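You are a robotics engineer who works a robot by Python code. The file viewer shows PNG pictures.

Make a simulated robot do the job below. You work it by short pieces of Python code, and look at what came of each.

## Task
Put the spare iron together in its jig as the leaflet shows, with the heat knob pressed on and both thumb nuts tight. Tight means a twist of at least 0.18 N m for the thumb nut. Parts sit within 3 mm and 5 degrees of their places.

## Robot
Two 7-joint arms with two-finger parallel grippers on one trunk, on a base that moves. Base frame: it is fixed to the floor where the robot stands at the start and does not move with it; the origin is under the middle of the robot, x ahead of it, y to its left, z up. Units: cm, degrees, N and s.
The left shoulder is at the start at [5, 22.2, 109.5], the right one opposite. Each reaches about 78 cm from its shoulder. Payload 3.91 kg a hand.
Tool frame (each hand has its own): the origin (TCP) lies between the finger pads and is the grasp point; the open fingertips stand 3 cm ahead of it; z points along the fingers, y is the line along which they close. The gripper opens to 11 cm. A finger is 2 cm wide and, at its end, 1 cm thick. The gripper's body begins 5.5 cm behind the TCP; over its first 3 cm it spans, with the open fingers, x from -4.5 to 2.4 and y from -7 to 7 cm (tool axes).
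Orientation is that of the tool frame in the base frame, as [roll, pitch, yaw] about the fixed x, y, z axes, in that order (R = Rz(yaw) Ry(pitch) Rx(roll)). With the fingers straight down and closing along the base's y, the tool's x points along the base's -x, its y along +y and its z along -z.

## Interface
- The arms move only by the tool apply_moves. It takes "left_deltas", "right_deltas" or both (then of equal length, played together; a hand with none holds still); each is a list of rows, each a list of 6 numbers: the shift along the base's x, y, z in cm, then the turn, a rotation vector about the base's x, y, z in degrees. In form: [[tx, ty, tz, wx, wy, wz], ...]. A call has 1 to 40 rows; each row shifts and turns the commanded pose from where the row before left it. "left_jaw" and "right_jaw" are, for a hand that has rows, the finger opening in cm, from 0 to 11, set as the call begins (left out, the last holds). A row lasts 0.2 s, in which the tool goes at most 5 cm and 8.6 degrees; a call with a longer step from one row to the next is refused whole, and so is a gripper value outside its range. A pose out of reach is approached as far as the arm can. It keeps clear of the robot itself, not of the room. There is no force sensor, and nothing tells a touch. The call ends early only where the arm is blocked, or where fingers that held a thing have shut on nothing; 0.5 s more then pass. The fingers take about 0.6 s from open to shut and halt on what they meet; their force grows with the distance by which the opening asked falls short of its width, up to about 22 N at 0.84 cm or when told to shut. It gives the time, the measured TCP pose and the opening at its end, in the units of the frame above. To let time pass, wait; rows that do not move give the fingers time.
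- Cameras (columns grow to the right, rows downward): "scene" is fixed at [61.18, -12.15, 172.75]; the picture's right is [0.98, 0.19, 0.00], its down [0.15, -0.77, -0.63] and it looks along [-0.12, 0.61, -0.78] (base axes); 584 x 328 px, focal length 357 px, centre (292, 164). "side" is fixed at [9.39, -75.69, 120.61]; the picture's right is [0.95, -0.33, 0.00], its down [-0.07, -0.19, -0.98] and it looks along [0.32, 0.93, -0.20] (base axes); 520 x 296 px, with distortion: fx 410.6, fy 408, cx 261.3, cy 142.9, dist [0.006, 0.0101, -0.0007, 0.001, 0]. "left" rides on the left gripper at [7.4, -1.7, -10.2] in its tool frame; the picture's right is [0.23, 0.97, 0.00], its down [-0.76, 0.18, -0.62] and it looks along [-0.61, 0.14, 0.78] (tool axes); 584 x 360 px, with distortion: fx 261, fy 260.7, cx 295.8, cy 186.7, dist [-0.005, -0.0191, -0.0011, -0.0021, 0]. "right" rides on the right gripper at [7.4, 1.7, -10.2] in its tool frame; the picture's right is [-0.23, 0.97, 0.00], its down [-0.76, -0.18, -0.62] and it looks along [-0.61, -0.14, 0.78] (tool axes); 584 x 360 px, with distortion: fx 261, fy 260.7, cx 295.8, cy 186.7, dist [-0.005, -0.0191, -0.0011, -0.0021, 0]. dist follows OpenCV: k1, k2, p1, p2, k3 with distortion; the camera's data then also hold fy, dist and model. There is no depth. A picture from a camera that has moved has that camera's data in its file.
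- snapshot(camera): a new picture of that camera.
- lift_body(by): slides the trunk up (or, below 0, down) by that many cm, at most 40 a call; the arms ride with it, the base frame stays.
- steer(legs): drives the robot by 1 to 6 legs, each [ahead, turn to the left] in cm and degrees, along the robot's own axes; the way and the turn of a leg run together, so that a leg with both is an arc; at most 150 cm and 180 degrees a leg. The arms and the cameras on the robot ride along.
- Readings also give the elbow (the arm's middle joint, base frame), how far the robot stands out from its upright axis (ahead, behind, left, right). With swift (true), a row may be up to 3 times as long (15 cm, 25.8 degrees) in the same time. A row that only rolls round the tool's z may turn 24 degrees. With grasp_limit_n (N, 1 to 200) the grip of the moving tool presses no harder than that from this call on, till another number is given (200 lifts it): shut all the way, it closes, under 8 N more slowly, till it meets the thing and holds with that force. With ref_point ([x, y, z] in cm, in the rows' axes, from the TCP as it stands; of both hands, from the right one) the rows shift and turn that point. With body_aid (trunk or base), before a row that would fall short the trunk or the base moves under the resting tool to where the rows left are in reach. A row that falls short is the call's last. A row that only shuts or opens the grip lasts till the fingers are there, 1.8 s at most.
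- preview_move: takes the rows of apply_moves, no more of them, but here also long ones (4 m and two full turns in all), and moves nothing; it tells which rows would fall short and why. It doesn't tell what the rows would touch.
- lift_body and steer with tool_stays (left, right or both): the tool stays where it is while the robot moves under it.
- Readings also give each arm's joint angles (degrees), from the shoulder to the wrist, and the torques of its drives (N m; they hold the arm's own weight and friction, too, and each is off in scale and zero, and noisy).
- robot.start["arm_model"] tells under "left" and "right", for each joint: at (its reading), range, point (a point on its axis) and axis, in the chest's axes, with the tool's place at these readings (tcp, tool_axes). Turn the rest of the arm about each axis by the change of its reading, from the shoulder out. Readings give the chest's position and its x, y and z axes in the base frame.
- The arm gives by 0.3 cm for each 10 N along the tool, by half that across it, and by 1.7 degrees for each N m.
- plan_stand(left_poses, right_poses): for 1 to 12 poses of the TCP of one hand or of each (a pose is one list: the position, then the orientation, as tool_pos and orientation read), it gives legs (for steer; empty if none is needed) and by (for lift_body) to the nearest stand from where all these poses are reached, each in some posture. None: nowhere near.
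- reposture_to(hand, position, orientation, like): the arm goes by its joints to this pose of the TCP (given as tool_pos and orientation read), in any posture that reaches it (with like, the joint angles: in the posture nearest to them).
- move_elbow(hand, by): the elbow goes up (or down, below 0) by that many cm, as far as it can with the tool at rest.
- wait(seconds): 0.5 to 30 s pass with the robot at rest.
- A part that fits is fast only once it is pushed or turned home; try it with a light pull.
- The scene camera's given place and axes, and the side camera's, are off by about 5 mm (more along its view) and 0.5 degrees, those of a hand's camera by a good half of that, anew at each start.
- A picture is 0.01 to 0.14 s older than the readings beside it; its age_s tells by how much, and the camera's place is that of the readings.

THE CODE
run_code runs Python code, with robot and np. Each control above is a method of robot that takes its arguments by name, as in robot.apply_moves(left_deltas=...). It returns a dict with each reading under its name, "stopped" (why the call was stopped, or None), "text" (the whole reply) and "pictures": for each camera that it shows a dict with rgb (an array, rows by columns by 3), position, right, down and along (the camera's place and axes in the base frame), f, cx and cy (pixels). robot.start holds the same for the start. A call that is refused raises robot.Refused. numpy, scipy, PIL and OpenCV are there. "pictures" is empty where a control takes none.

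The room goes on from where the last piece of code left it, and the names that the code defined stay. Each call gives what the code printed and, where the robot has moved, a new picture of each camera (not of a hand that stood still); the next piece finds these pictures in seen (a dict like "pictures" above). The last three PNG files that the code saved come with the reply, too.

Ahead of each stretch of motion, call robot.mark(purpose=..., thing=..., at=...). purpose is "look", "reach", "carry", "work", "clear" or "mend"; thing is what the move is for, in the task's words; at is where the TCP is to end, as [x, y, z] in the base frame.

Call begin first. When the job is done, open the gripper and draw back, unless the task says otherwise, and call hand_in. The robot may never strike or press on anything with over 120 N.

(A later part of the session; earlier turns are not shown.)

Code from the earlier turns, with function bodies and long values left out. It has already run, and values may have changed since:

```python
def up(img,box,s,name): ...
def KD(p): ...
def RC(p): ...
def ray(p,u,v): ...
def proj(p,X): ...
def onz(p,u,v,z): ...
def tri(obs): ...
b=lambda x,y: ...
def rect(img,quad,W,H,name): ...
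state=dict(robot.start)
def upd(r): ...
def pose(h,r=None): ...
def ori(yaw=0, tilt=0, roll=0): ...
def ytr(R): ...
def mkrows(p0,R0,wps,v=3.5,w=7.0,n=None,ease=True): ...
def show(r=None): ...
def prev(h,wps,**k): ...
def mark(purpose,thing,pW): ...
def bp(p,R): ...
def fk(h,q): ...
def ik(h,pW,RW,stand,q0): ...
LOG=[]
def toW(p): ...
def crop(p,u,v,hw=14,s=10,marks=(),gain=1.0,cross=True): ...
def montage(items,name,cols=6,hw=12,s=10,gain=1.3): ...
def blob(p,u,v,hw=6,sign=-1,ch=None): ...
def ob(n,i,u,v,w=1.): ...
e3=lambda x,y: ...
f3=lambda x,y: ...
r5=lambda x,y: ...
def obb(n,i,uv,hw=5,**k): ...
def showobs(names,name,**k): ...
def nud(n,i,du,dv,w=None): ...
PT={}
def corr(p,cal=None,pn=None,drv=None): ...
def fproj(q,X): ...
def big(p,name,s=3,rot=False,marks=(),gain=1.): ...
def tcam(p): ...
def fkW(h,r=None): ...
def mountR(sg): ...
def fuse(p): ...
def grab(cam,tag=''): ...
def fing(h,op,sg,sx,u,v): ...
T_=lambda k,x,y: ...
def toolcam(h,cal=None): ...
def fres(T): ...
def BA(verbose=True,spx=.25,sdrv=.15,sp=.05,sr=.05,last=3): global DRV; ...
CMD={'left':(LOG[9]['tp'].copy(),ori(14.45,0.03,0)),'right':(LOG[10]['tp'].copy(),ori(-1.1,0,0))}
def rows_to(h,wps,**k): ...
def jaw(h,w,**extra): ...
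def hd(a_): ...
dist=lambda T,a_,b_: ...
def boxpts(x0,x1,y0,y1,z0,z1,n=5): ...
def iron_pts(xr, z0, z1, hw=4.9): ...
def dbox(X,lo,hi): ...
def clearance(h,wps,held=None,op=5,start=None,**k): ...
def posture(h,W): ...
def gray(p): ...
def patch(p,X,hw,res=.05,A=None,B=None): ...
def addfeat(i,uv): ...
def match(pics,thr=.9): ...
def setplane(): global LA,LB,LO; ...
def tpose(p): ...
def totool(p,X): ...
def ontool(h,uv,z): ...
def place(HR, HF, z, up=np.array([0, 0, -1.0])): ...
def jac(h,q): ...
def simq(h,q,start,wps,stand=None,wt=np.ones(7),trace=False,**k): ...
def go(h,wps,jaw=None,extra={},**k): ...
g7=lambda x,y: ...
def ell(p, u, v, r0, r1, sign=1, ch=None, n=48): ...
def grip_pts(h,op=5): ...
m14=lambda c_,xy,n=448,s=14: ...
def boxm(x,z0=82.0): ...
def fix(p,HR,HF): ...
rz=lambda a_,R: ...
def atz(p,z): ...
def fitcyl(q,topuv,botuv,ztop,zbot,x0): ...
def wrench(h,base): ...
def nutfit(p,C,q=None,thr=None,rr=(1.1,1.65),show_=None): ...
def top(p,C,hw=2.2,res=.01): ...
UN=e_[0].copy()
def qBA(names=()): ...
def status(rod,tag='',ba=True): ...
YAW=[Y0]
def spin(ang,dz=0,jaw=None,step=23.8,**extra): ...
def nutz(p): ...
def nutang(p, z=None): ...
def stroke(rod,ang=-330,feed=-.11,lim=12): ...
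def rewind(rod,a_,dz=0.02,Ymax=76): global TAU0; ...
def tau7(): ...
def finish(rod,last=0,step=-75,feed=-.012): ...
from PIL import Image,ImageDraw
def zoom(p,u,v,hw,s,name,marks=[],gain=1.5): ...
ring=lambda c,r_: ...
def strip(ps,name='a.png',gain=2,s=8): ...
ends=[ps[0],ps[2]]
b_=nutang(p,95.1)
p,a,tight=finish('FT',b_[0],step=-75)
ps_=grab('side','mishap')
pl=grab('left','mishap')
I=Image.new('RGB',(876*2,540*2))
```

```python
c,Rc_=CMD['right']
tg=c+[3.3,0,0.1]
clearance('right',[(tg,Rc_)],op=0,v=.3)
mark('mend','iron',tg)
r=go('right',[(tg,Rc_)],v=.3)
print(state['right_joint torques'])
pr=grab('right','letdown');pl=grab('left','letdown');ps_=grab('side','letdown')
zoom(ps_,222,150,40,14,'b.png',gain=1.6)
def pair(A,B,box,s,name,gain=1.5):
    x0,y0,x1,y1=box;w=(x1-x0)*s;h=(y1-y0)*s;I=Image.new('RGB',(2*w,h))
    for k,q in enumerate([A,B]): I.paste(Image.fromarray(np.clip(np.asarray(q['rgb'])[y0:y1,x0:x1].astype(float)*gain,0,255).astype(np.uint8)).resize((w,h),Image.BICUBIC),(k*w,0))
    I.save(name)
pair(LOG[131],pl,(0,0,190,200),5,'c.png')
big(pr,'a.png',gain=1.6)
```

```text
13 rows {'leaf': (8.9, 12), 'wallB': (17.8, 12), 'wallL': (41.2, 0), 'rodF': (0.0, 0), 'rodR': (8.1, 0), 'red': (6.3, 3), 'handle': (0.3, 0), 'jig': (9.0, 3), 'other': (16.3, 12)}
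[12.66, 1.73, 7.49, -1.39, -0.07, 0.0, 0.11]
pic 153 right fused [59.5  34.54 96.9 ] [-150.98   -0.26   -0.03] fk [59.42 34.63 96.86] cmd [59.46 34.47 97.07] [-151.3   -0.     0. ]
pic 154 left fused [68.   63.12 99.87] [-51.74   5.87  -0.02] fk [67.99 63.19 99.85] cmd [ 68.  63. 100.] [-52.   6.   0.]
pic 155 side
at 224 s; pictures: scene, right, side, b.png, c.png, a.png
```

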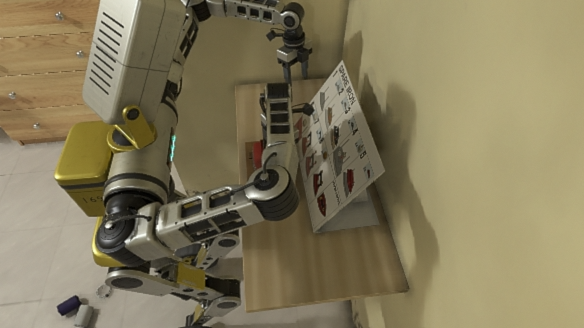

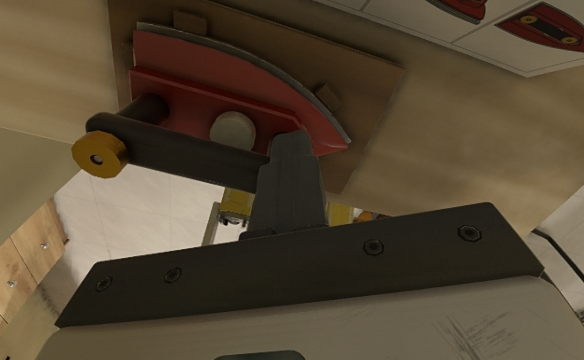

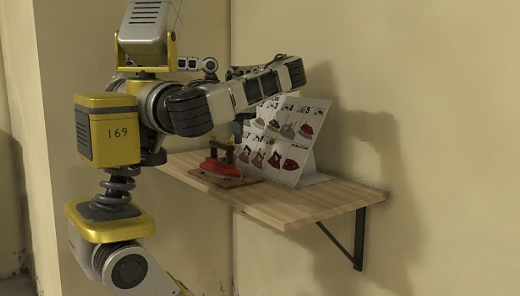

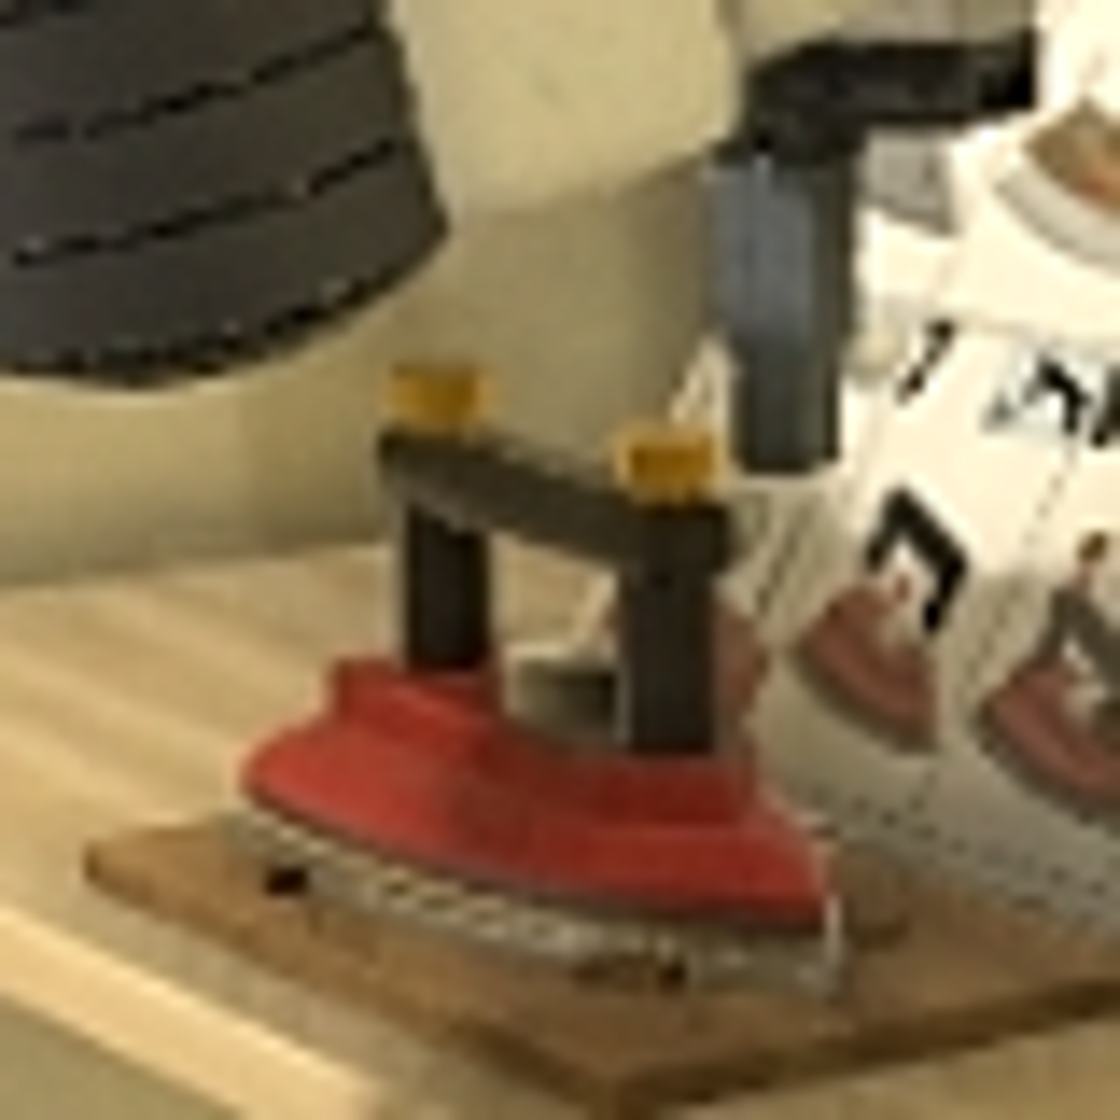

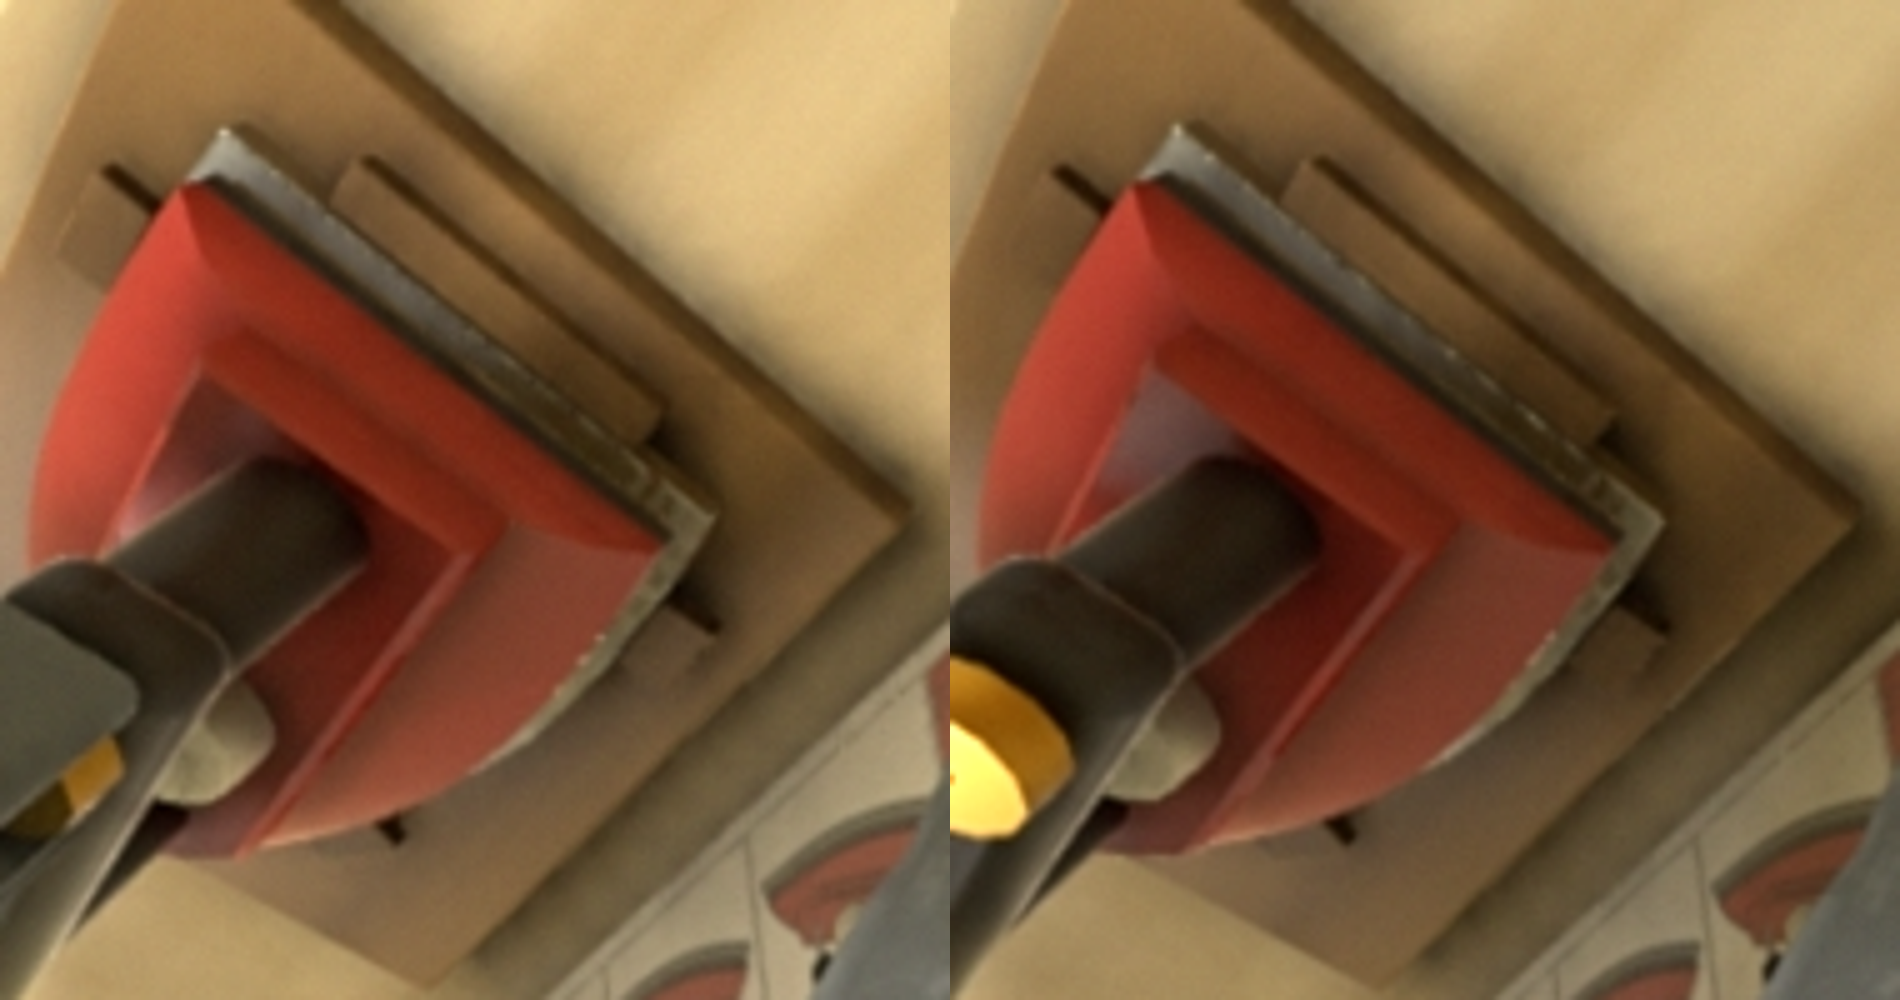

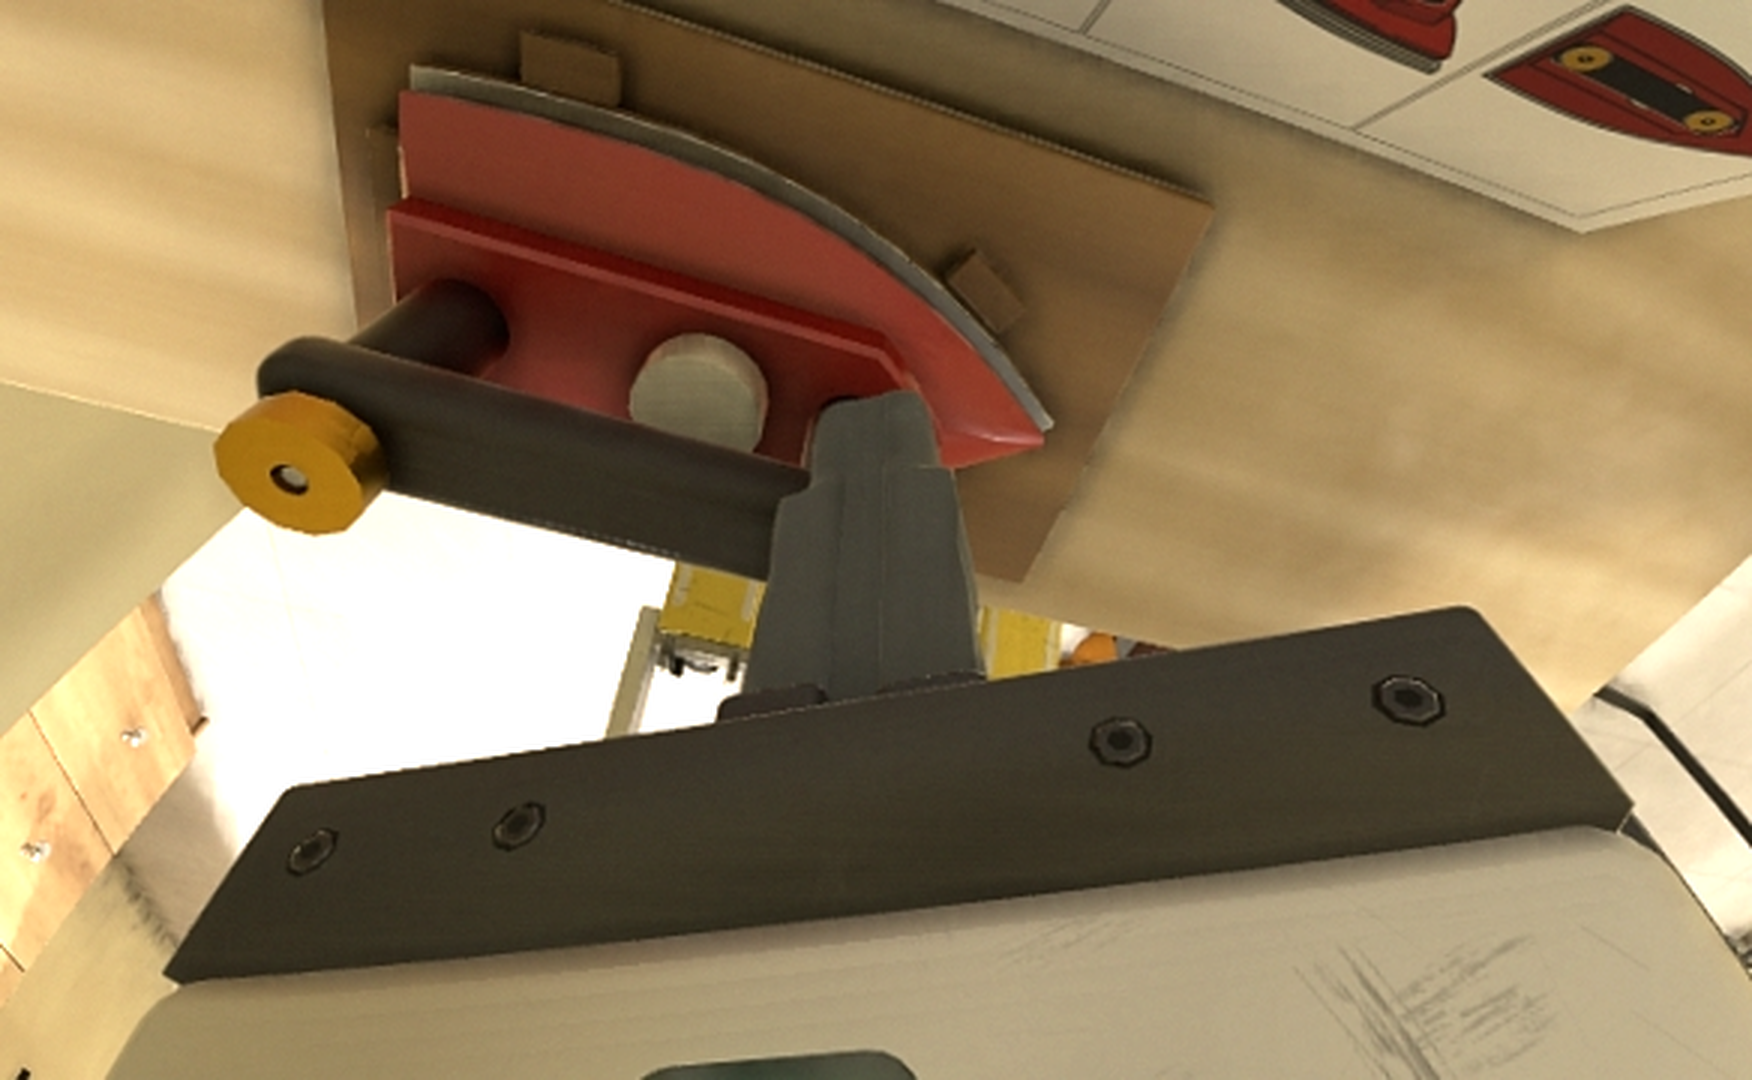

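```python
c,Rc_=CMD['right']
mark('mend','thumb nut',np.array([56.17,34.47,97.25]))
hov=np.array([56.17,34.47,99.3])
r=go('right',[(atz(c,99.2)+[-.3,0,0],ori(-143.3)),(hov,ori(-127.3))],jaw=3.9,v=2.3,w=8.2)
YAW[0]=-127.3
r=spin(73.5-YAW[0],0)
pr=grab('right','hover F')
match([pr['i']]);qBA(['FT'])
t,R=tpose(pr);uv=fproj(corr(pr),np.array([atz(PT['FT'],95.1)]))[0];print(t,ytr(R),uv,state['right_joint angles'],state['right_opening'])
h_=ell(pr,*blob(pr,*uv,10,ch=[1,0,-1]),3,9,ch=[1,0,-1])[0];C=onz(corr(pr),*h_,95.1);print(h_,C)
print(nutfit(pr,C)[1])
zoom(pr,293,140,34,14,'a.png',[uv,h_],gain=2)
```

```text
pic 156 right fused [56.15 34.61 99.21] [73.92 -0.23 -0.25] fk [56.12 34.65 99.1 ] cmd [56.17 34.47 99.3 ] [73.5 -0.   0. ]
156 ['L14', 'L18', 'L25', 'L26', 'L27', 'L28', 'L29']
156 right rms 0.11 [-0.02 -0.06  0.02  0.01  0.   -0.04] []
FT [56.22 34.52 94.9 ] +- [0.02 0.02 0.05]
[56.12 34.55 99.23] [73.88 -0.22 -0.24] [292.07 138.15] [95.8, -1.1, -79.4, 93.2, -83.6, 100.4, -159.6] 3.9
[293.37 138.21] [56.15 34.56 95.1 ]
(12, np.float64(15.62), array([ 0.01,  0.02,  1.26, 12.46]))
at 228 s; pictures: scene, right, side, a.png
```

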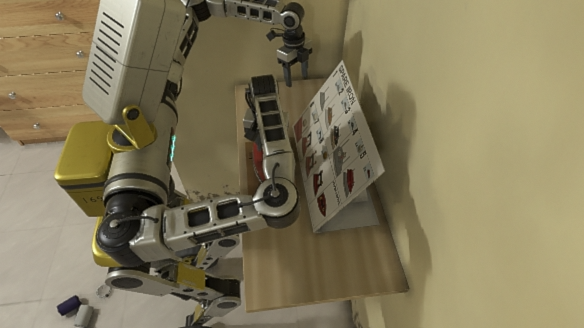

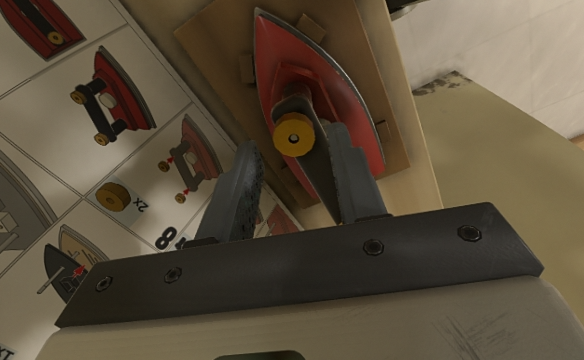

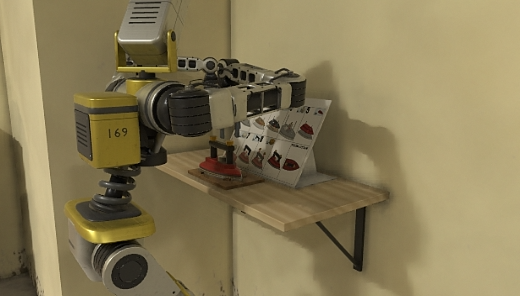

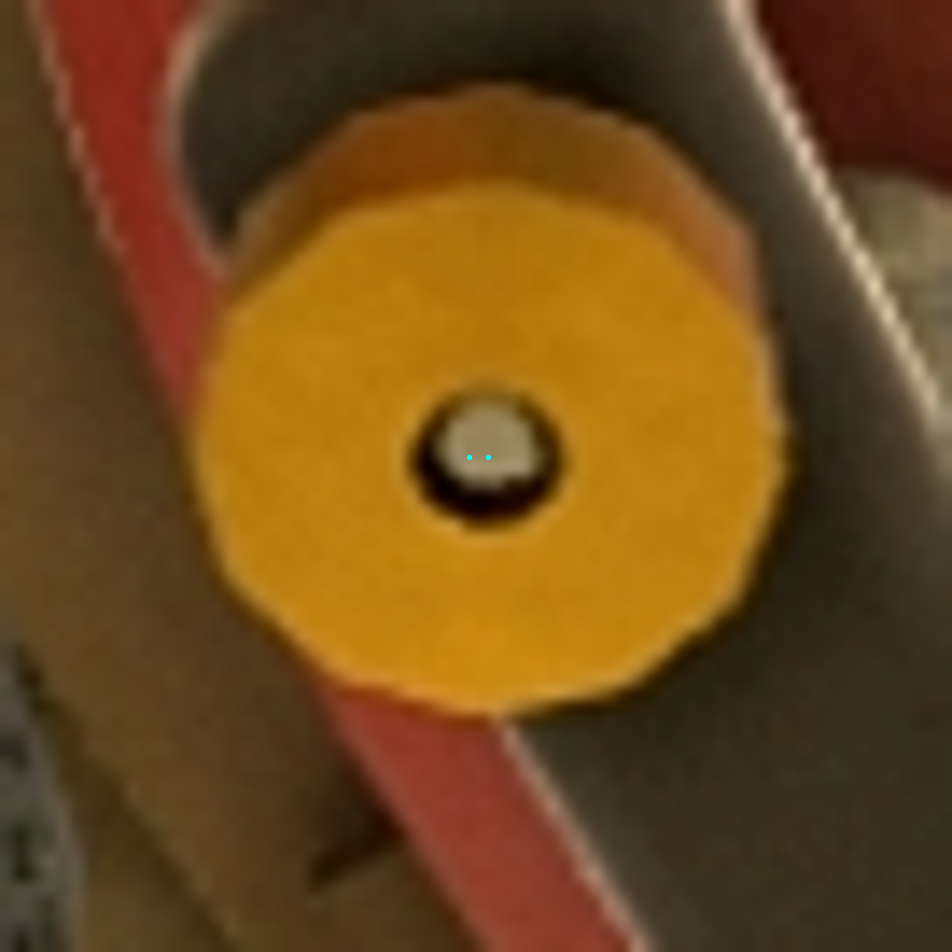

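```python
PT['FN']=np.array([56.17,34.55,94.9])
tg=np.array([56.14,34.49,97.18])
mark('reach','thumb nut',tg)
go('right',[(tg,ori(73))],v=1.1);YAW[0]=73
TAU0=np.array(state['right_joint torques'])
p=status('FN','pre');b_=nutang(p,95.1);print(b_,tpose(p)[0])
h_=ell(p,*blob(p,*UN,10,ch=[1,0,-1]),3,9,ch=[1,0,-1])[0];o_=ontool('right',h_,tpose(p)[0][2]-95.1);print(o_)
if np.hypot(*o_[:2])<.2:
    jaw('right',0,grasp_limit_n=12)
    p=status('FN','grip');b_=nutang(p,95.1);print(b_)
strip([p])
```

```text
pic 157 right fused [56.09 34.65 97.02] [73.29 -0.28 -0.2 ] fk [56.08 34.68 97.  ] cmd [56.14 34.49 97.18] [73. -0.  0.]
 nut bottom - rod top [-0.04  0.06 -1.13] z-cmd -0.07 F [-0. -0. -0.] tau7 0.13 q7 -158.8 open 3.9 hole px [-0.35 -0.51]
(np.float64(0.4), np.float64(13.6)) [56.11 34.6  97.11]
[ 0.   -0.02  2.01]
opening 2.44 None
pic 158 right fused [56.12 34.64 97.03] [73.27 -0.27 -0.22] fk [56.13 34.68 97.  ] cmd [56.14 34.49 97.18] [73. -0.  0.]
 nut bottom - rod top [-0.02  0.04 -1.18] z-cmd -0.12 F [ 1.52 -0.12 -0.67] tau7 0.13 q7 -158.8 open 2.44 hole px [0.15 0.13]
(np.float64(0.4), np.float64(13.6))
at 230 s; pictures: scene, right, side, a.png
```

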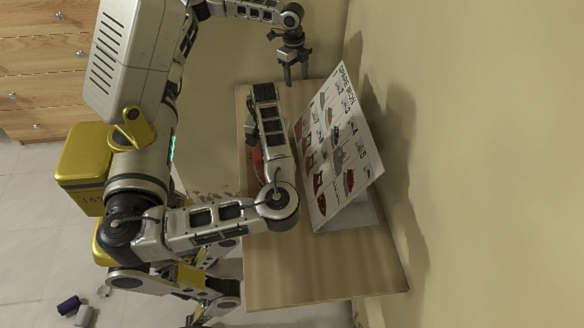

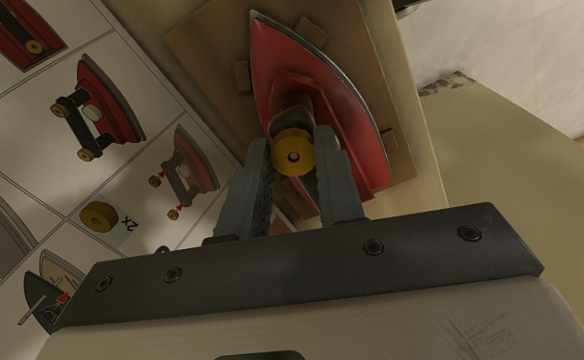

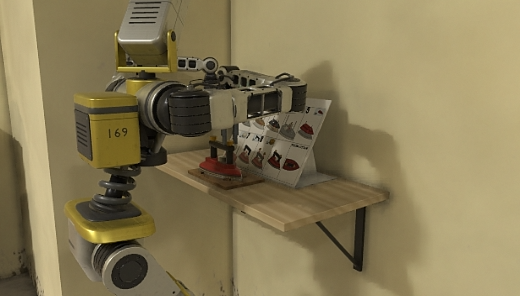

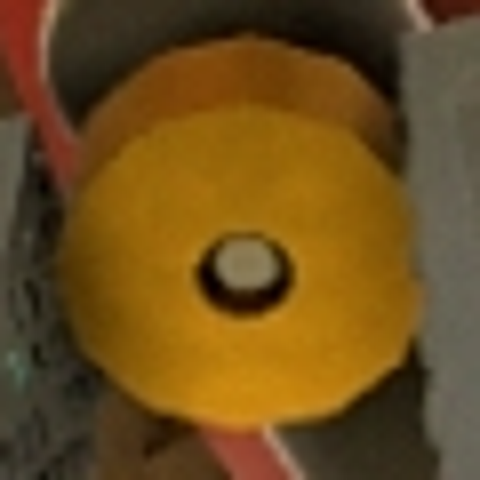

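```python
def finish(rod,last=0,step=-75,feed=-.012):
    ps=[]
    while YAW[0]+step>-258:
        r=spin(step,feed);p=status(rod,'fin');ps.append(p);a_=nutang(p,95.05);print('   yaw',round(YAW[0],1),'meas',round(ytr(p['tR'])[0],2),'nutang',a_,'TAU7',tau7(),'z',round(tpose(p)[0][2],2))
        if not 2.2<state['right_opening']<2.8 or tpose(p)[0][2]<96.9: print('GRIP?');return ps,a_[0],None
        if r['stopped'] or abs(tau7()-.16)>.14 or abs((a_[0]-last+15)%30-15)>9: return ps,a_[0],True
        last=a_[0]
    return ps,a_[0],False
mark('work','thumb nut',atz(CMD['right'][0],97.12))
ps,a,tight=finish('FN',b_[0])
print(a,tight,YAW)
strip(ps)
```

```text
pic 159 right fused [56.14 34.64 96.96] [-1.95 -0.21 -0.17] fk [56.11 34.69 96.92] cmd [56.14 34.49 97.17] [-2. -0.  0.]
 nut bottom - rod top [-0.02  0.08 -1.28] z-cmd -0.21 F [-0.16  0.66 -0.87] tau7 0.04 q7 -84.0 open 2.38 hole px [0.18 0.1 ]
   yaw -2 meas -1.95 nutang (np.float64(4.8), np.float64(2.8)) TAU7 0.04 z 96.96
pic 160 right fused [56.14 34.56 96.94] [-76.56  -0.44  -0.3 ] fk [56.13 34.54 96.9 ] cmd [56.14 34.49 97.16] [-77.  -0.   0.]
 nut bottom - rod top [ 0.02  0.05 -1.23] z-cmd -0.14 F [-0.83  0.9  -0.53] tau7 0.29 q7 -9.8 open 2.38 hole px [0.14 0.1 ]
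   yaw -77 meas -76.56 nutang (np.float64(8.7), np.float64(22.2)) TAU7 0.29 z 97.01
pic 161 right fused [56.14 34.57 96.96] [-151.89   -0.41   -0.16] fk [56.16 34.5  96.96] cmd [56.14 34.49 97.14] [-152.   -0.    0.]
 nut bottom - rod top [-0.03  0.03 -1.28] z-cmd -0.19 F [-1.3   0.1  -0.05] tau7 0.15 q7 65.1 open 2.54 hole px [ 0.03 -0.68]
   yaw -152 meas -151.89 nutang (np.float64(-10.9), np.float64(17.2)) TAU7 0.15 z 96.96
-10.9 True [-152]
at 233 s; pictures: scene, right, side, a.png
```

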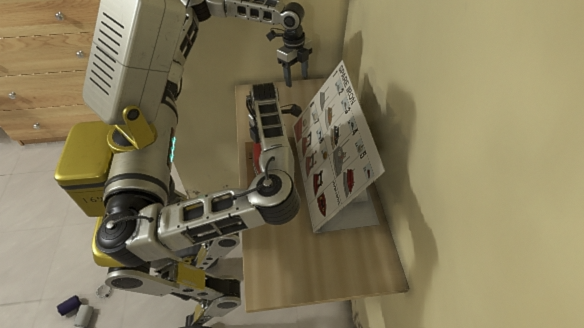

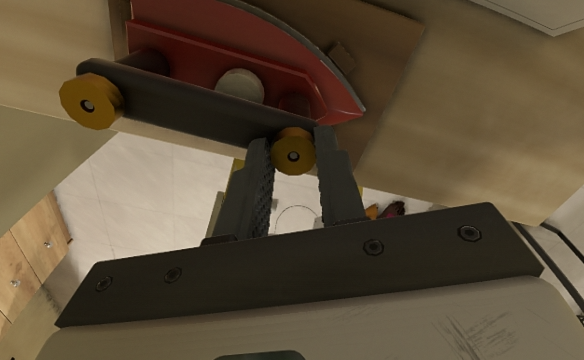

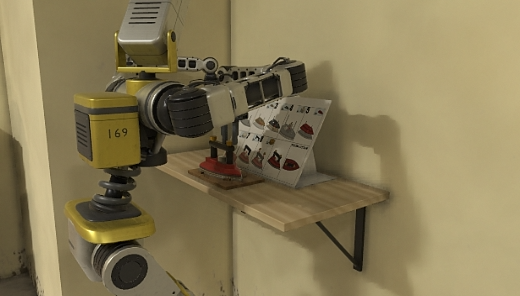

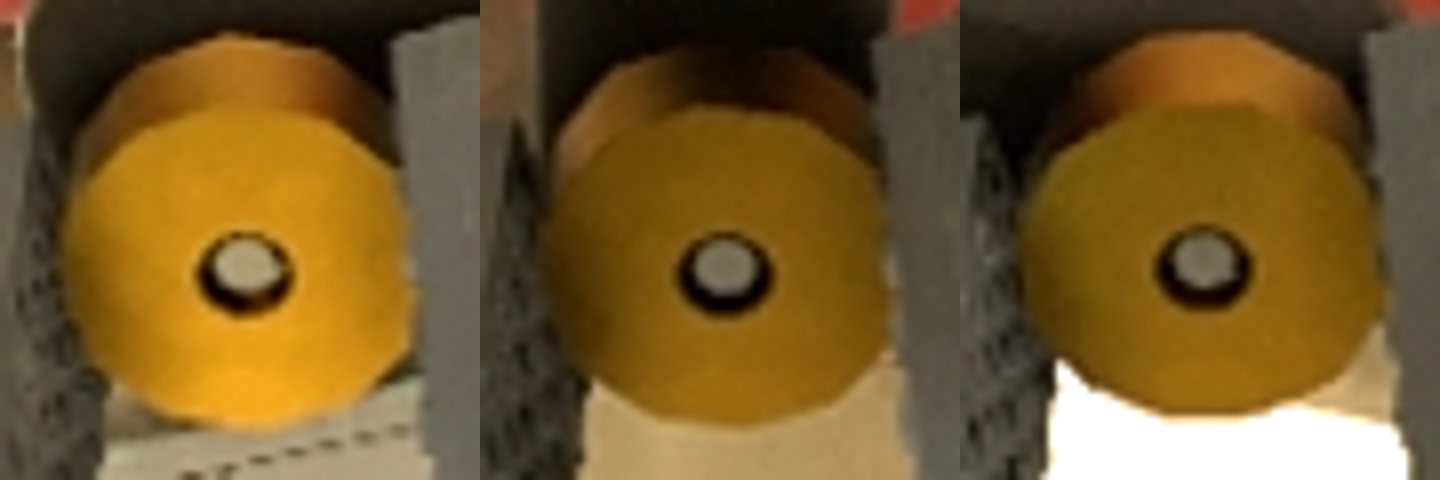

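```python
jaw('right',0,grasp_limit_n=200);print('tau7',tau7())
ps=[]
for k in range(3):
    r=spin(-10,0,step=5);p=status('FN','tight');ps.append(p);a_=nutang(p,95.05)
    print('   yaw',YAW[0],'meas',round(ytr(p['tR'])[0],2),'nutang',a_,'TAU7',tau7())
    if r['stopped'] or tau7()>.42 or not 2.1<state['right_opening']<2.8: break
strip(ps)
```

```text
opening 2.54 None
tau7 0.12
pic 162 right fused [56.09 34.58 96.94] [-161.89   -0.33   -0.22] fk [56.14 34.53 96.93] cmd [56.14 34.49 97.14] [-162.   -0.    0.]
 nut bottom - rod top [-0.08  0.04 -1.3 ] z-cmd -0.2 F [-1.33 -0.85  0.36] tau7 0.15 q7 74.9 open 2.47 hole px [-0.03 -0.71]
   yaw -162 meas -161.89 nutang (np.float64(-1.4), np.float64(16.7)) TAU7 0.15
pic 163 right fused [56.07 34.56 97.01] [-171.38   -0.44   -0.1 ] fk [56.07 34.51 96.96] cmd [56.14 34.49 97.14] [-172.   -0.    0.]
 nut bottom - rod top [-0.09  0.01 -1.23] z-cmd -0.14 F [-2.47 -0.62  0.53] tau7 0.39 q7 84.3 open 2.37 hole px [-0.05 -0.96]
   yaw -172 meas -171.38 nutang (np.float64(8.0), np.float64(16.6)) TAU7 0.39
pic 164 right fused [56.1  34.58 97.01] [178.65  -0.42  -0.19] fk [56.08 34.5  96.93] cmd [56.14 34.49 97.14] [178.  -0.   0.]
 nut bottom - rod top [-0.06  0.04 -1.23] z-cmd -0.13 F [-2.55 -0.55  0.83] tau7 0.47 q7 94.3 open 2.33 hole px [-0.14 -1.14]
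   yaw -182 meas 178.65 nutang (np.float64(9.7), np.float64(8.4)) TAU7 0.47
at 236 s; pictures: scene, right, side, a.png
```

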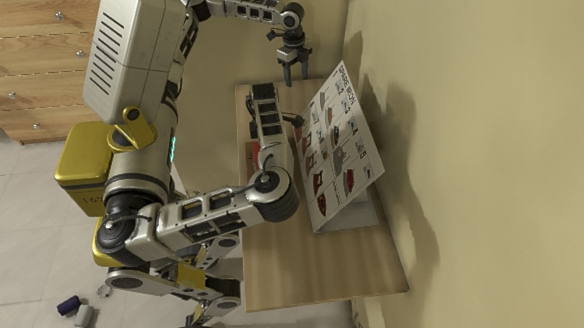

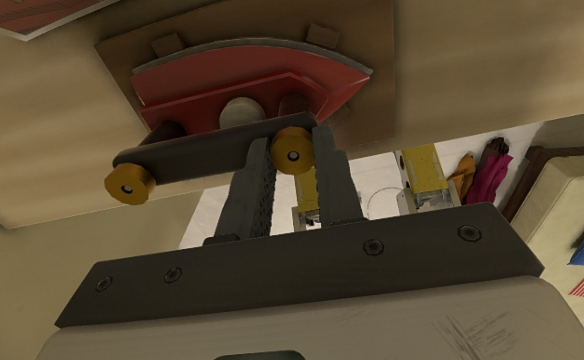

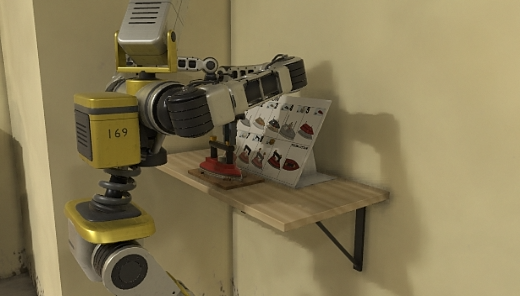

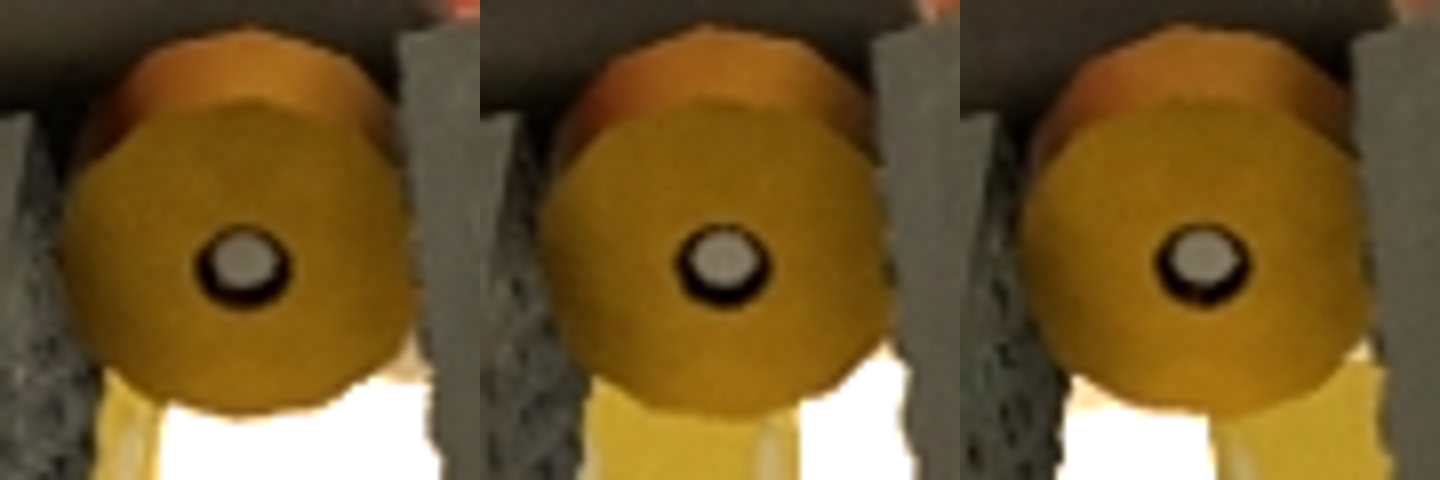

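```python
def rearang(q):
    uv=fproj(corr(q),np.array([atz(PT['RT'],95.03)]))[0]
    h_=ell(q,*blob(q,*uv,10,ch=[1,0,-1]),3,10,ch=[1,0,-1])[0];C=onz(corr(q),*h_,95.03)
    return C,nutfit(q,C)[1]
for i in [130,132,153,161,162,163,164]:
    try: print(i,rearang(LOG[i]))
    except Exception as ex: print(i,ex)
print(nutang(LOG[130],95.05),nutang(LOG[132],95.05),[nutang(LOG[i],95.05) for i in (122,123,125,126,127,129)])
```

```text
130 (array([56.34, 44.93, 95.03]), (12, np.float64(26.64), array([ 0.03,  0.01,  1.23, -8.81])))
132 (array([56.35, 44.9 , 95.03]), (12, np.float64(21.6), array([ 0.02,  0.  ,  1.24, -2.75])))
153 (array([56.38, 44.95, 95.03]), (12, np.float64(15.4), array([ 0.03, -0.01,  1.23, 27.52])))
161 (array([56.33, 44.94, 95.03]), (12, np.float64(16.42), array([ 0.02, -0.02,  1.23, -3.56])))
162 (array([56.35, 44.93, 95.03]), (12, np.float64(16.95), array([ 0.  , -0.03,  1.22, 24.29])))
163 (array([56.33, 44.95, 95.03]), (12, np.float64(20.55), array([ 0.01, -0.03,  1.22, -4.12])))
164 (array([56.33, 44.98, 95.03]), (12, np.float64(23.67), array([ 0.02, -0.04,  1.22, 25.9 ])))
(np.float64(-5.1), np.float64(26.7)) (np.float64(-3.6), np.float64(27.7)) [(np.float64(10.1), np.float64(4.0)), (np.float64(-4.6), np.float64(4.7)), (np.float64(4.7), np.float64(3.9)), (np.float64(-15.0), np.float64(3.9)), (np.float64(-7.6), np.float64(1.9)), (np.float64(-6.5), np.float64(29.0))]
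at 236 s; pictures: none, as the robot has not moved
```

```python
c,Rc_=CMD['right']
W=[(c+[0,0,4.5],Rc_),(np.array([54.5,19,105]),rz(20,Rc_))]
clearance('right',W,op=6);pv=prev('right',W)
if 'every row is in reach' in pv['text']:
    mark('clear','thumb nut',W[-1][0])
    jaw('right',6)
    p=grab('right','relN2');print(nutang(p,95.05),tau7())
    if state['right_opening']>5:
        r=go('right',W)
pr=grab('right','end');pl=grab('left','end');ps_=grab('side','end');pc=grab('scene','end')
zoom(ps_,222,155,40,12,'b.png',gain=1.6)
zoom(pc,270,162,48,10,'a.png',gain=1.8)
pair(LOG[131],pl,(0,0,190,200),5,'c.png')
```

```text
8 rows {'leaf': (12.6, 0), 'wallB': (21.6, 2), 'wallL': (41.4, 0), 'rodF': (0.1, 0), 'rodR': (6.1, 0), 'red': (7.3, 0), 'handle': (1.4, 0), 'jig': (10.0, 0), 'other': (16.5, 1)}
every row is in reach
opening 5.93 None
pic 165 right fused [56.09 34.55 96.96] [178.18  -0.47  -0.06] fk [56.08 34.5  96.93] cmd [56.14 34.49 97.14] [178.  -0.   0.]
(np.float64(10.7), np.float64(8.9)) 0.16
pic 166 right fused [ 54.37  19.03 104.75] [-161.73   -0.51   -0.12] fk [ 54.34  19.01 104.69] cmd [ 54.5  19.  105. ] [-162.   -0.    0.]
pic 167 left fused [68.   63.09 99.83] [-51.73   5.88  -0.04] fk [67.97 63.08 99.76] cmd [ 68.  63. 100.] [-52.   6.   0.]
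pic 168 side
pic 169 scene
at 239 s; pictures: scene, right, side, b.png, a.png, c.png
```

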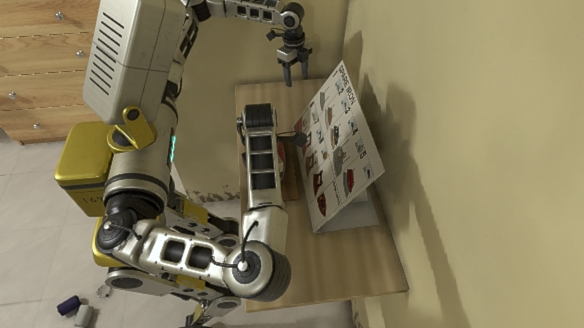

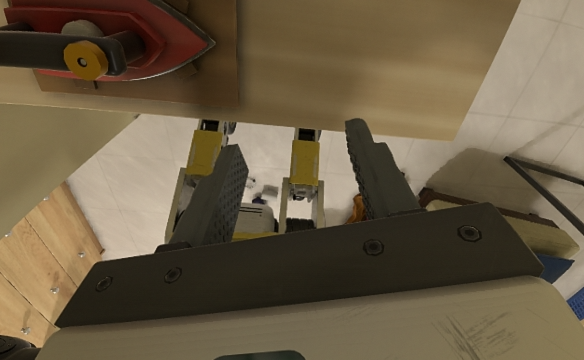

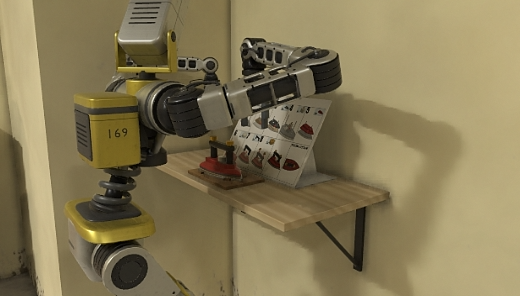

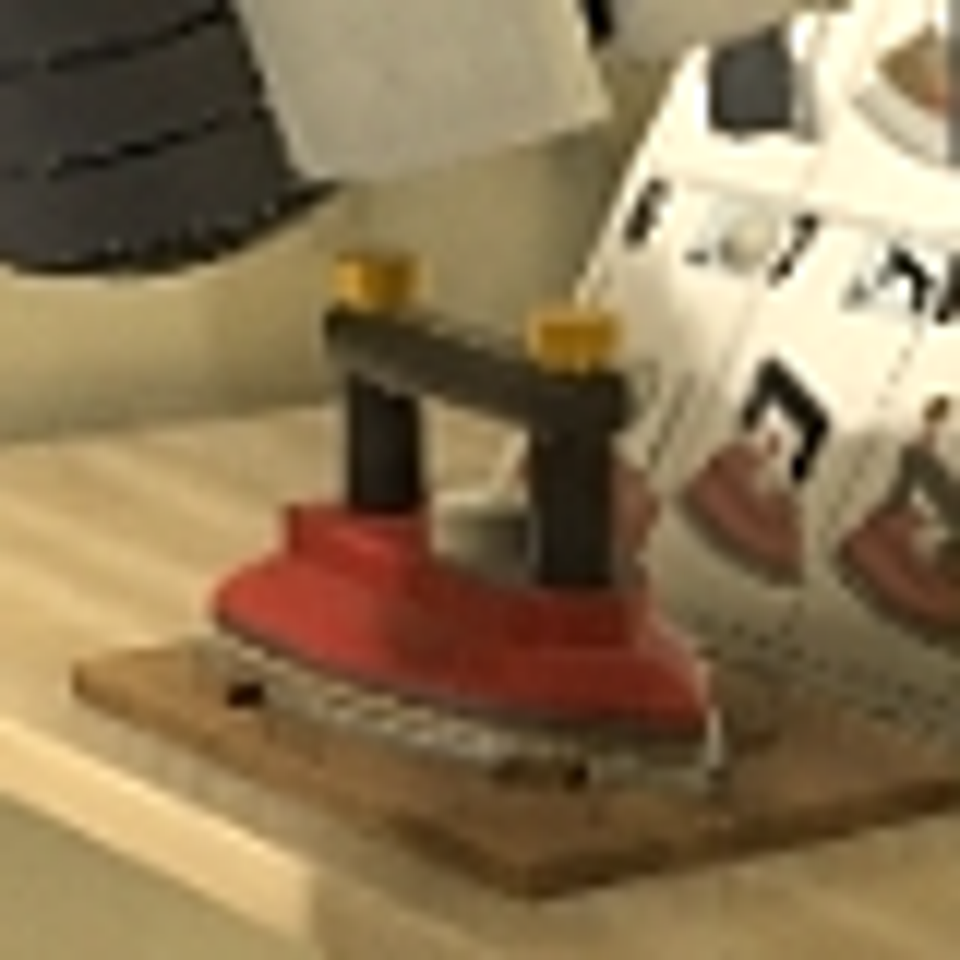

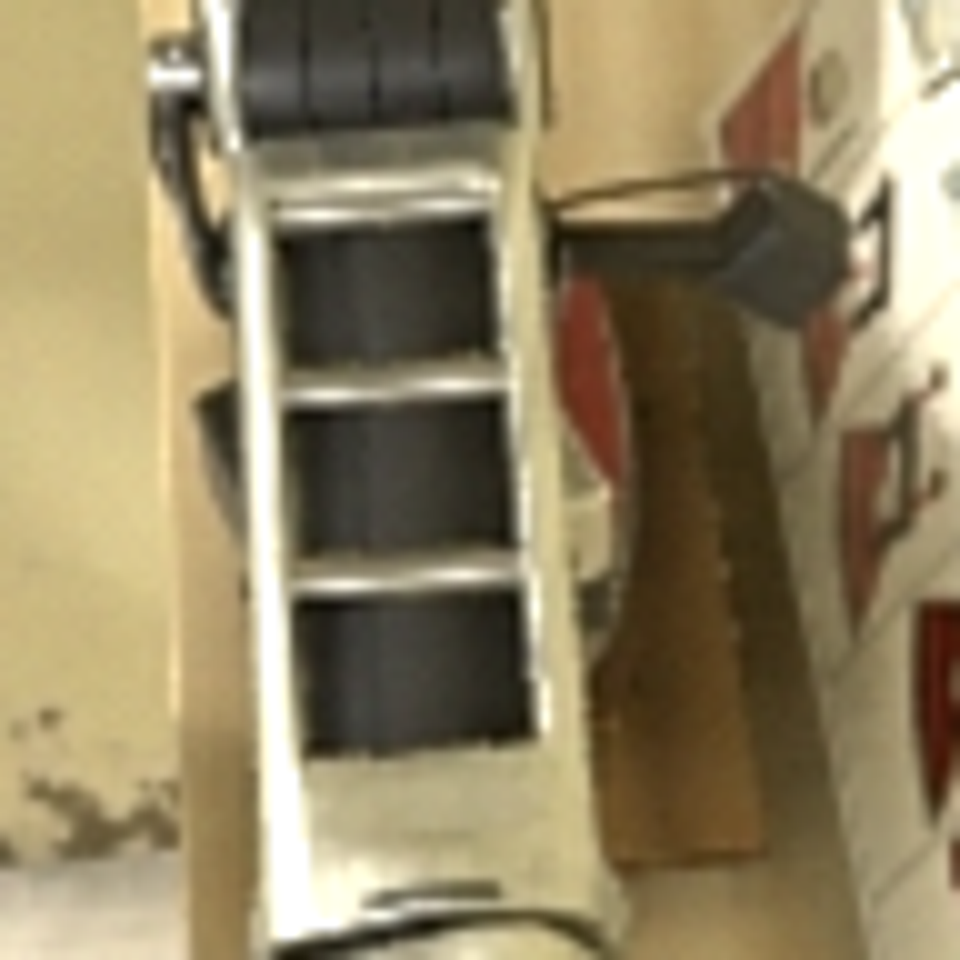

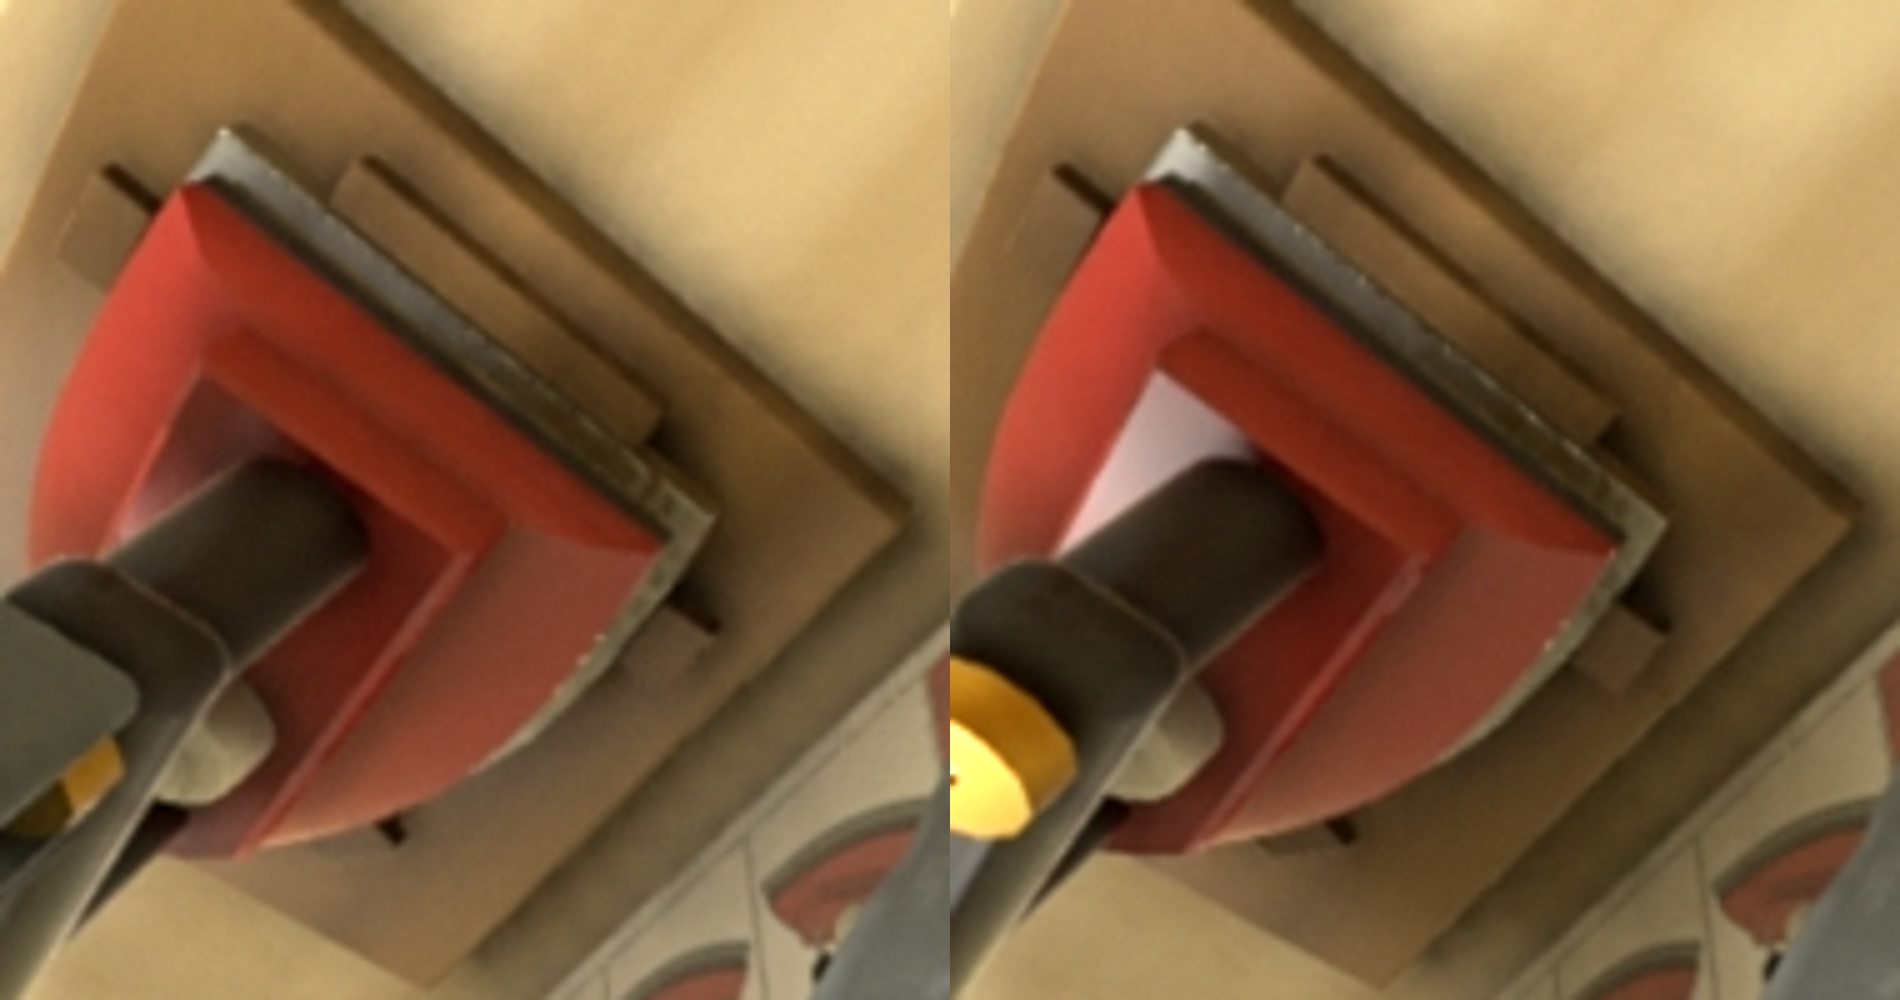

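Request:
hand_in()

```text
Handed in.
```

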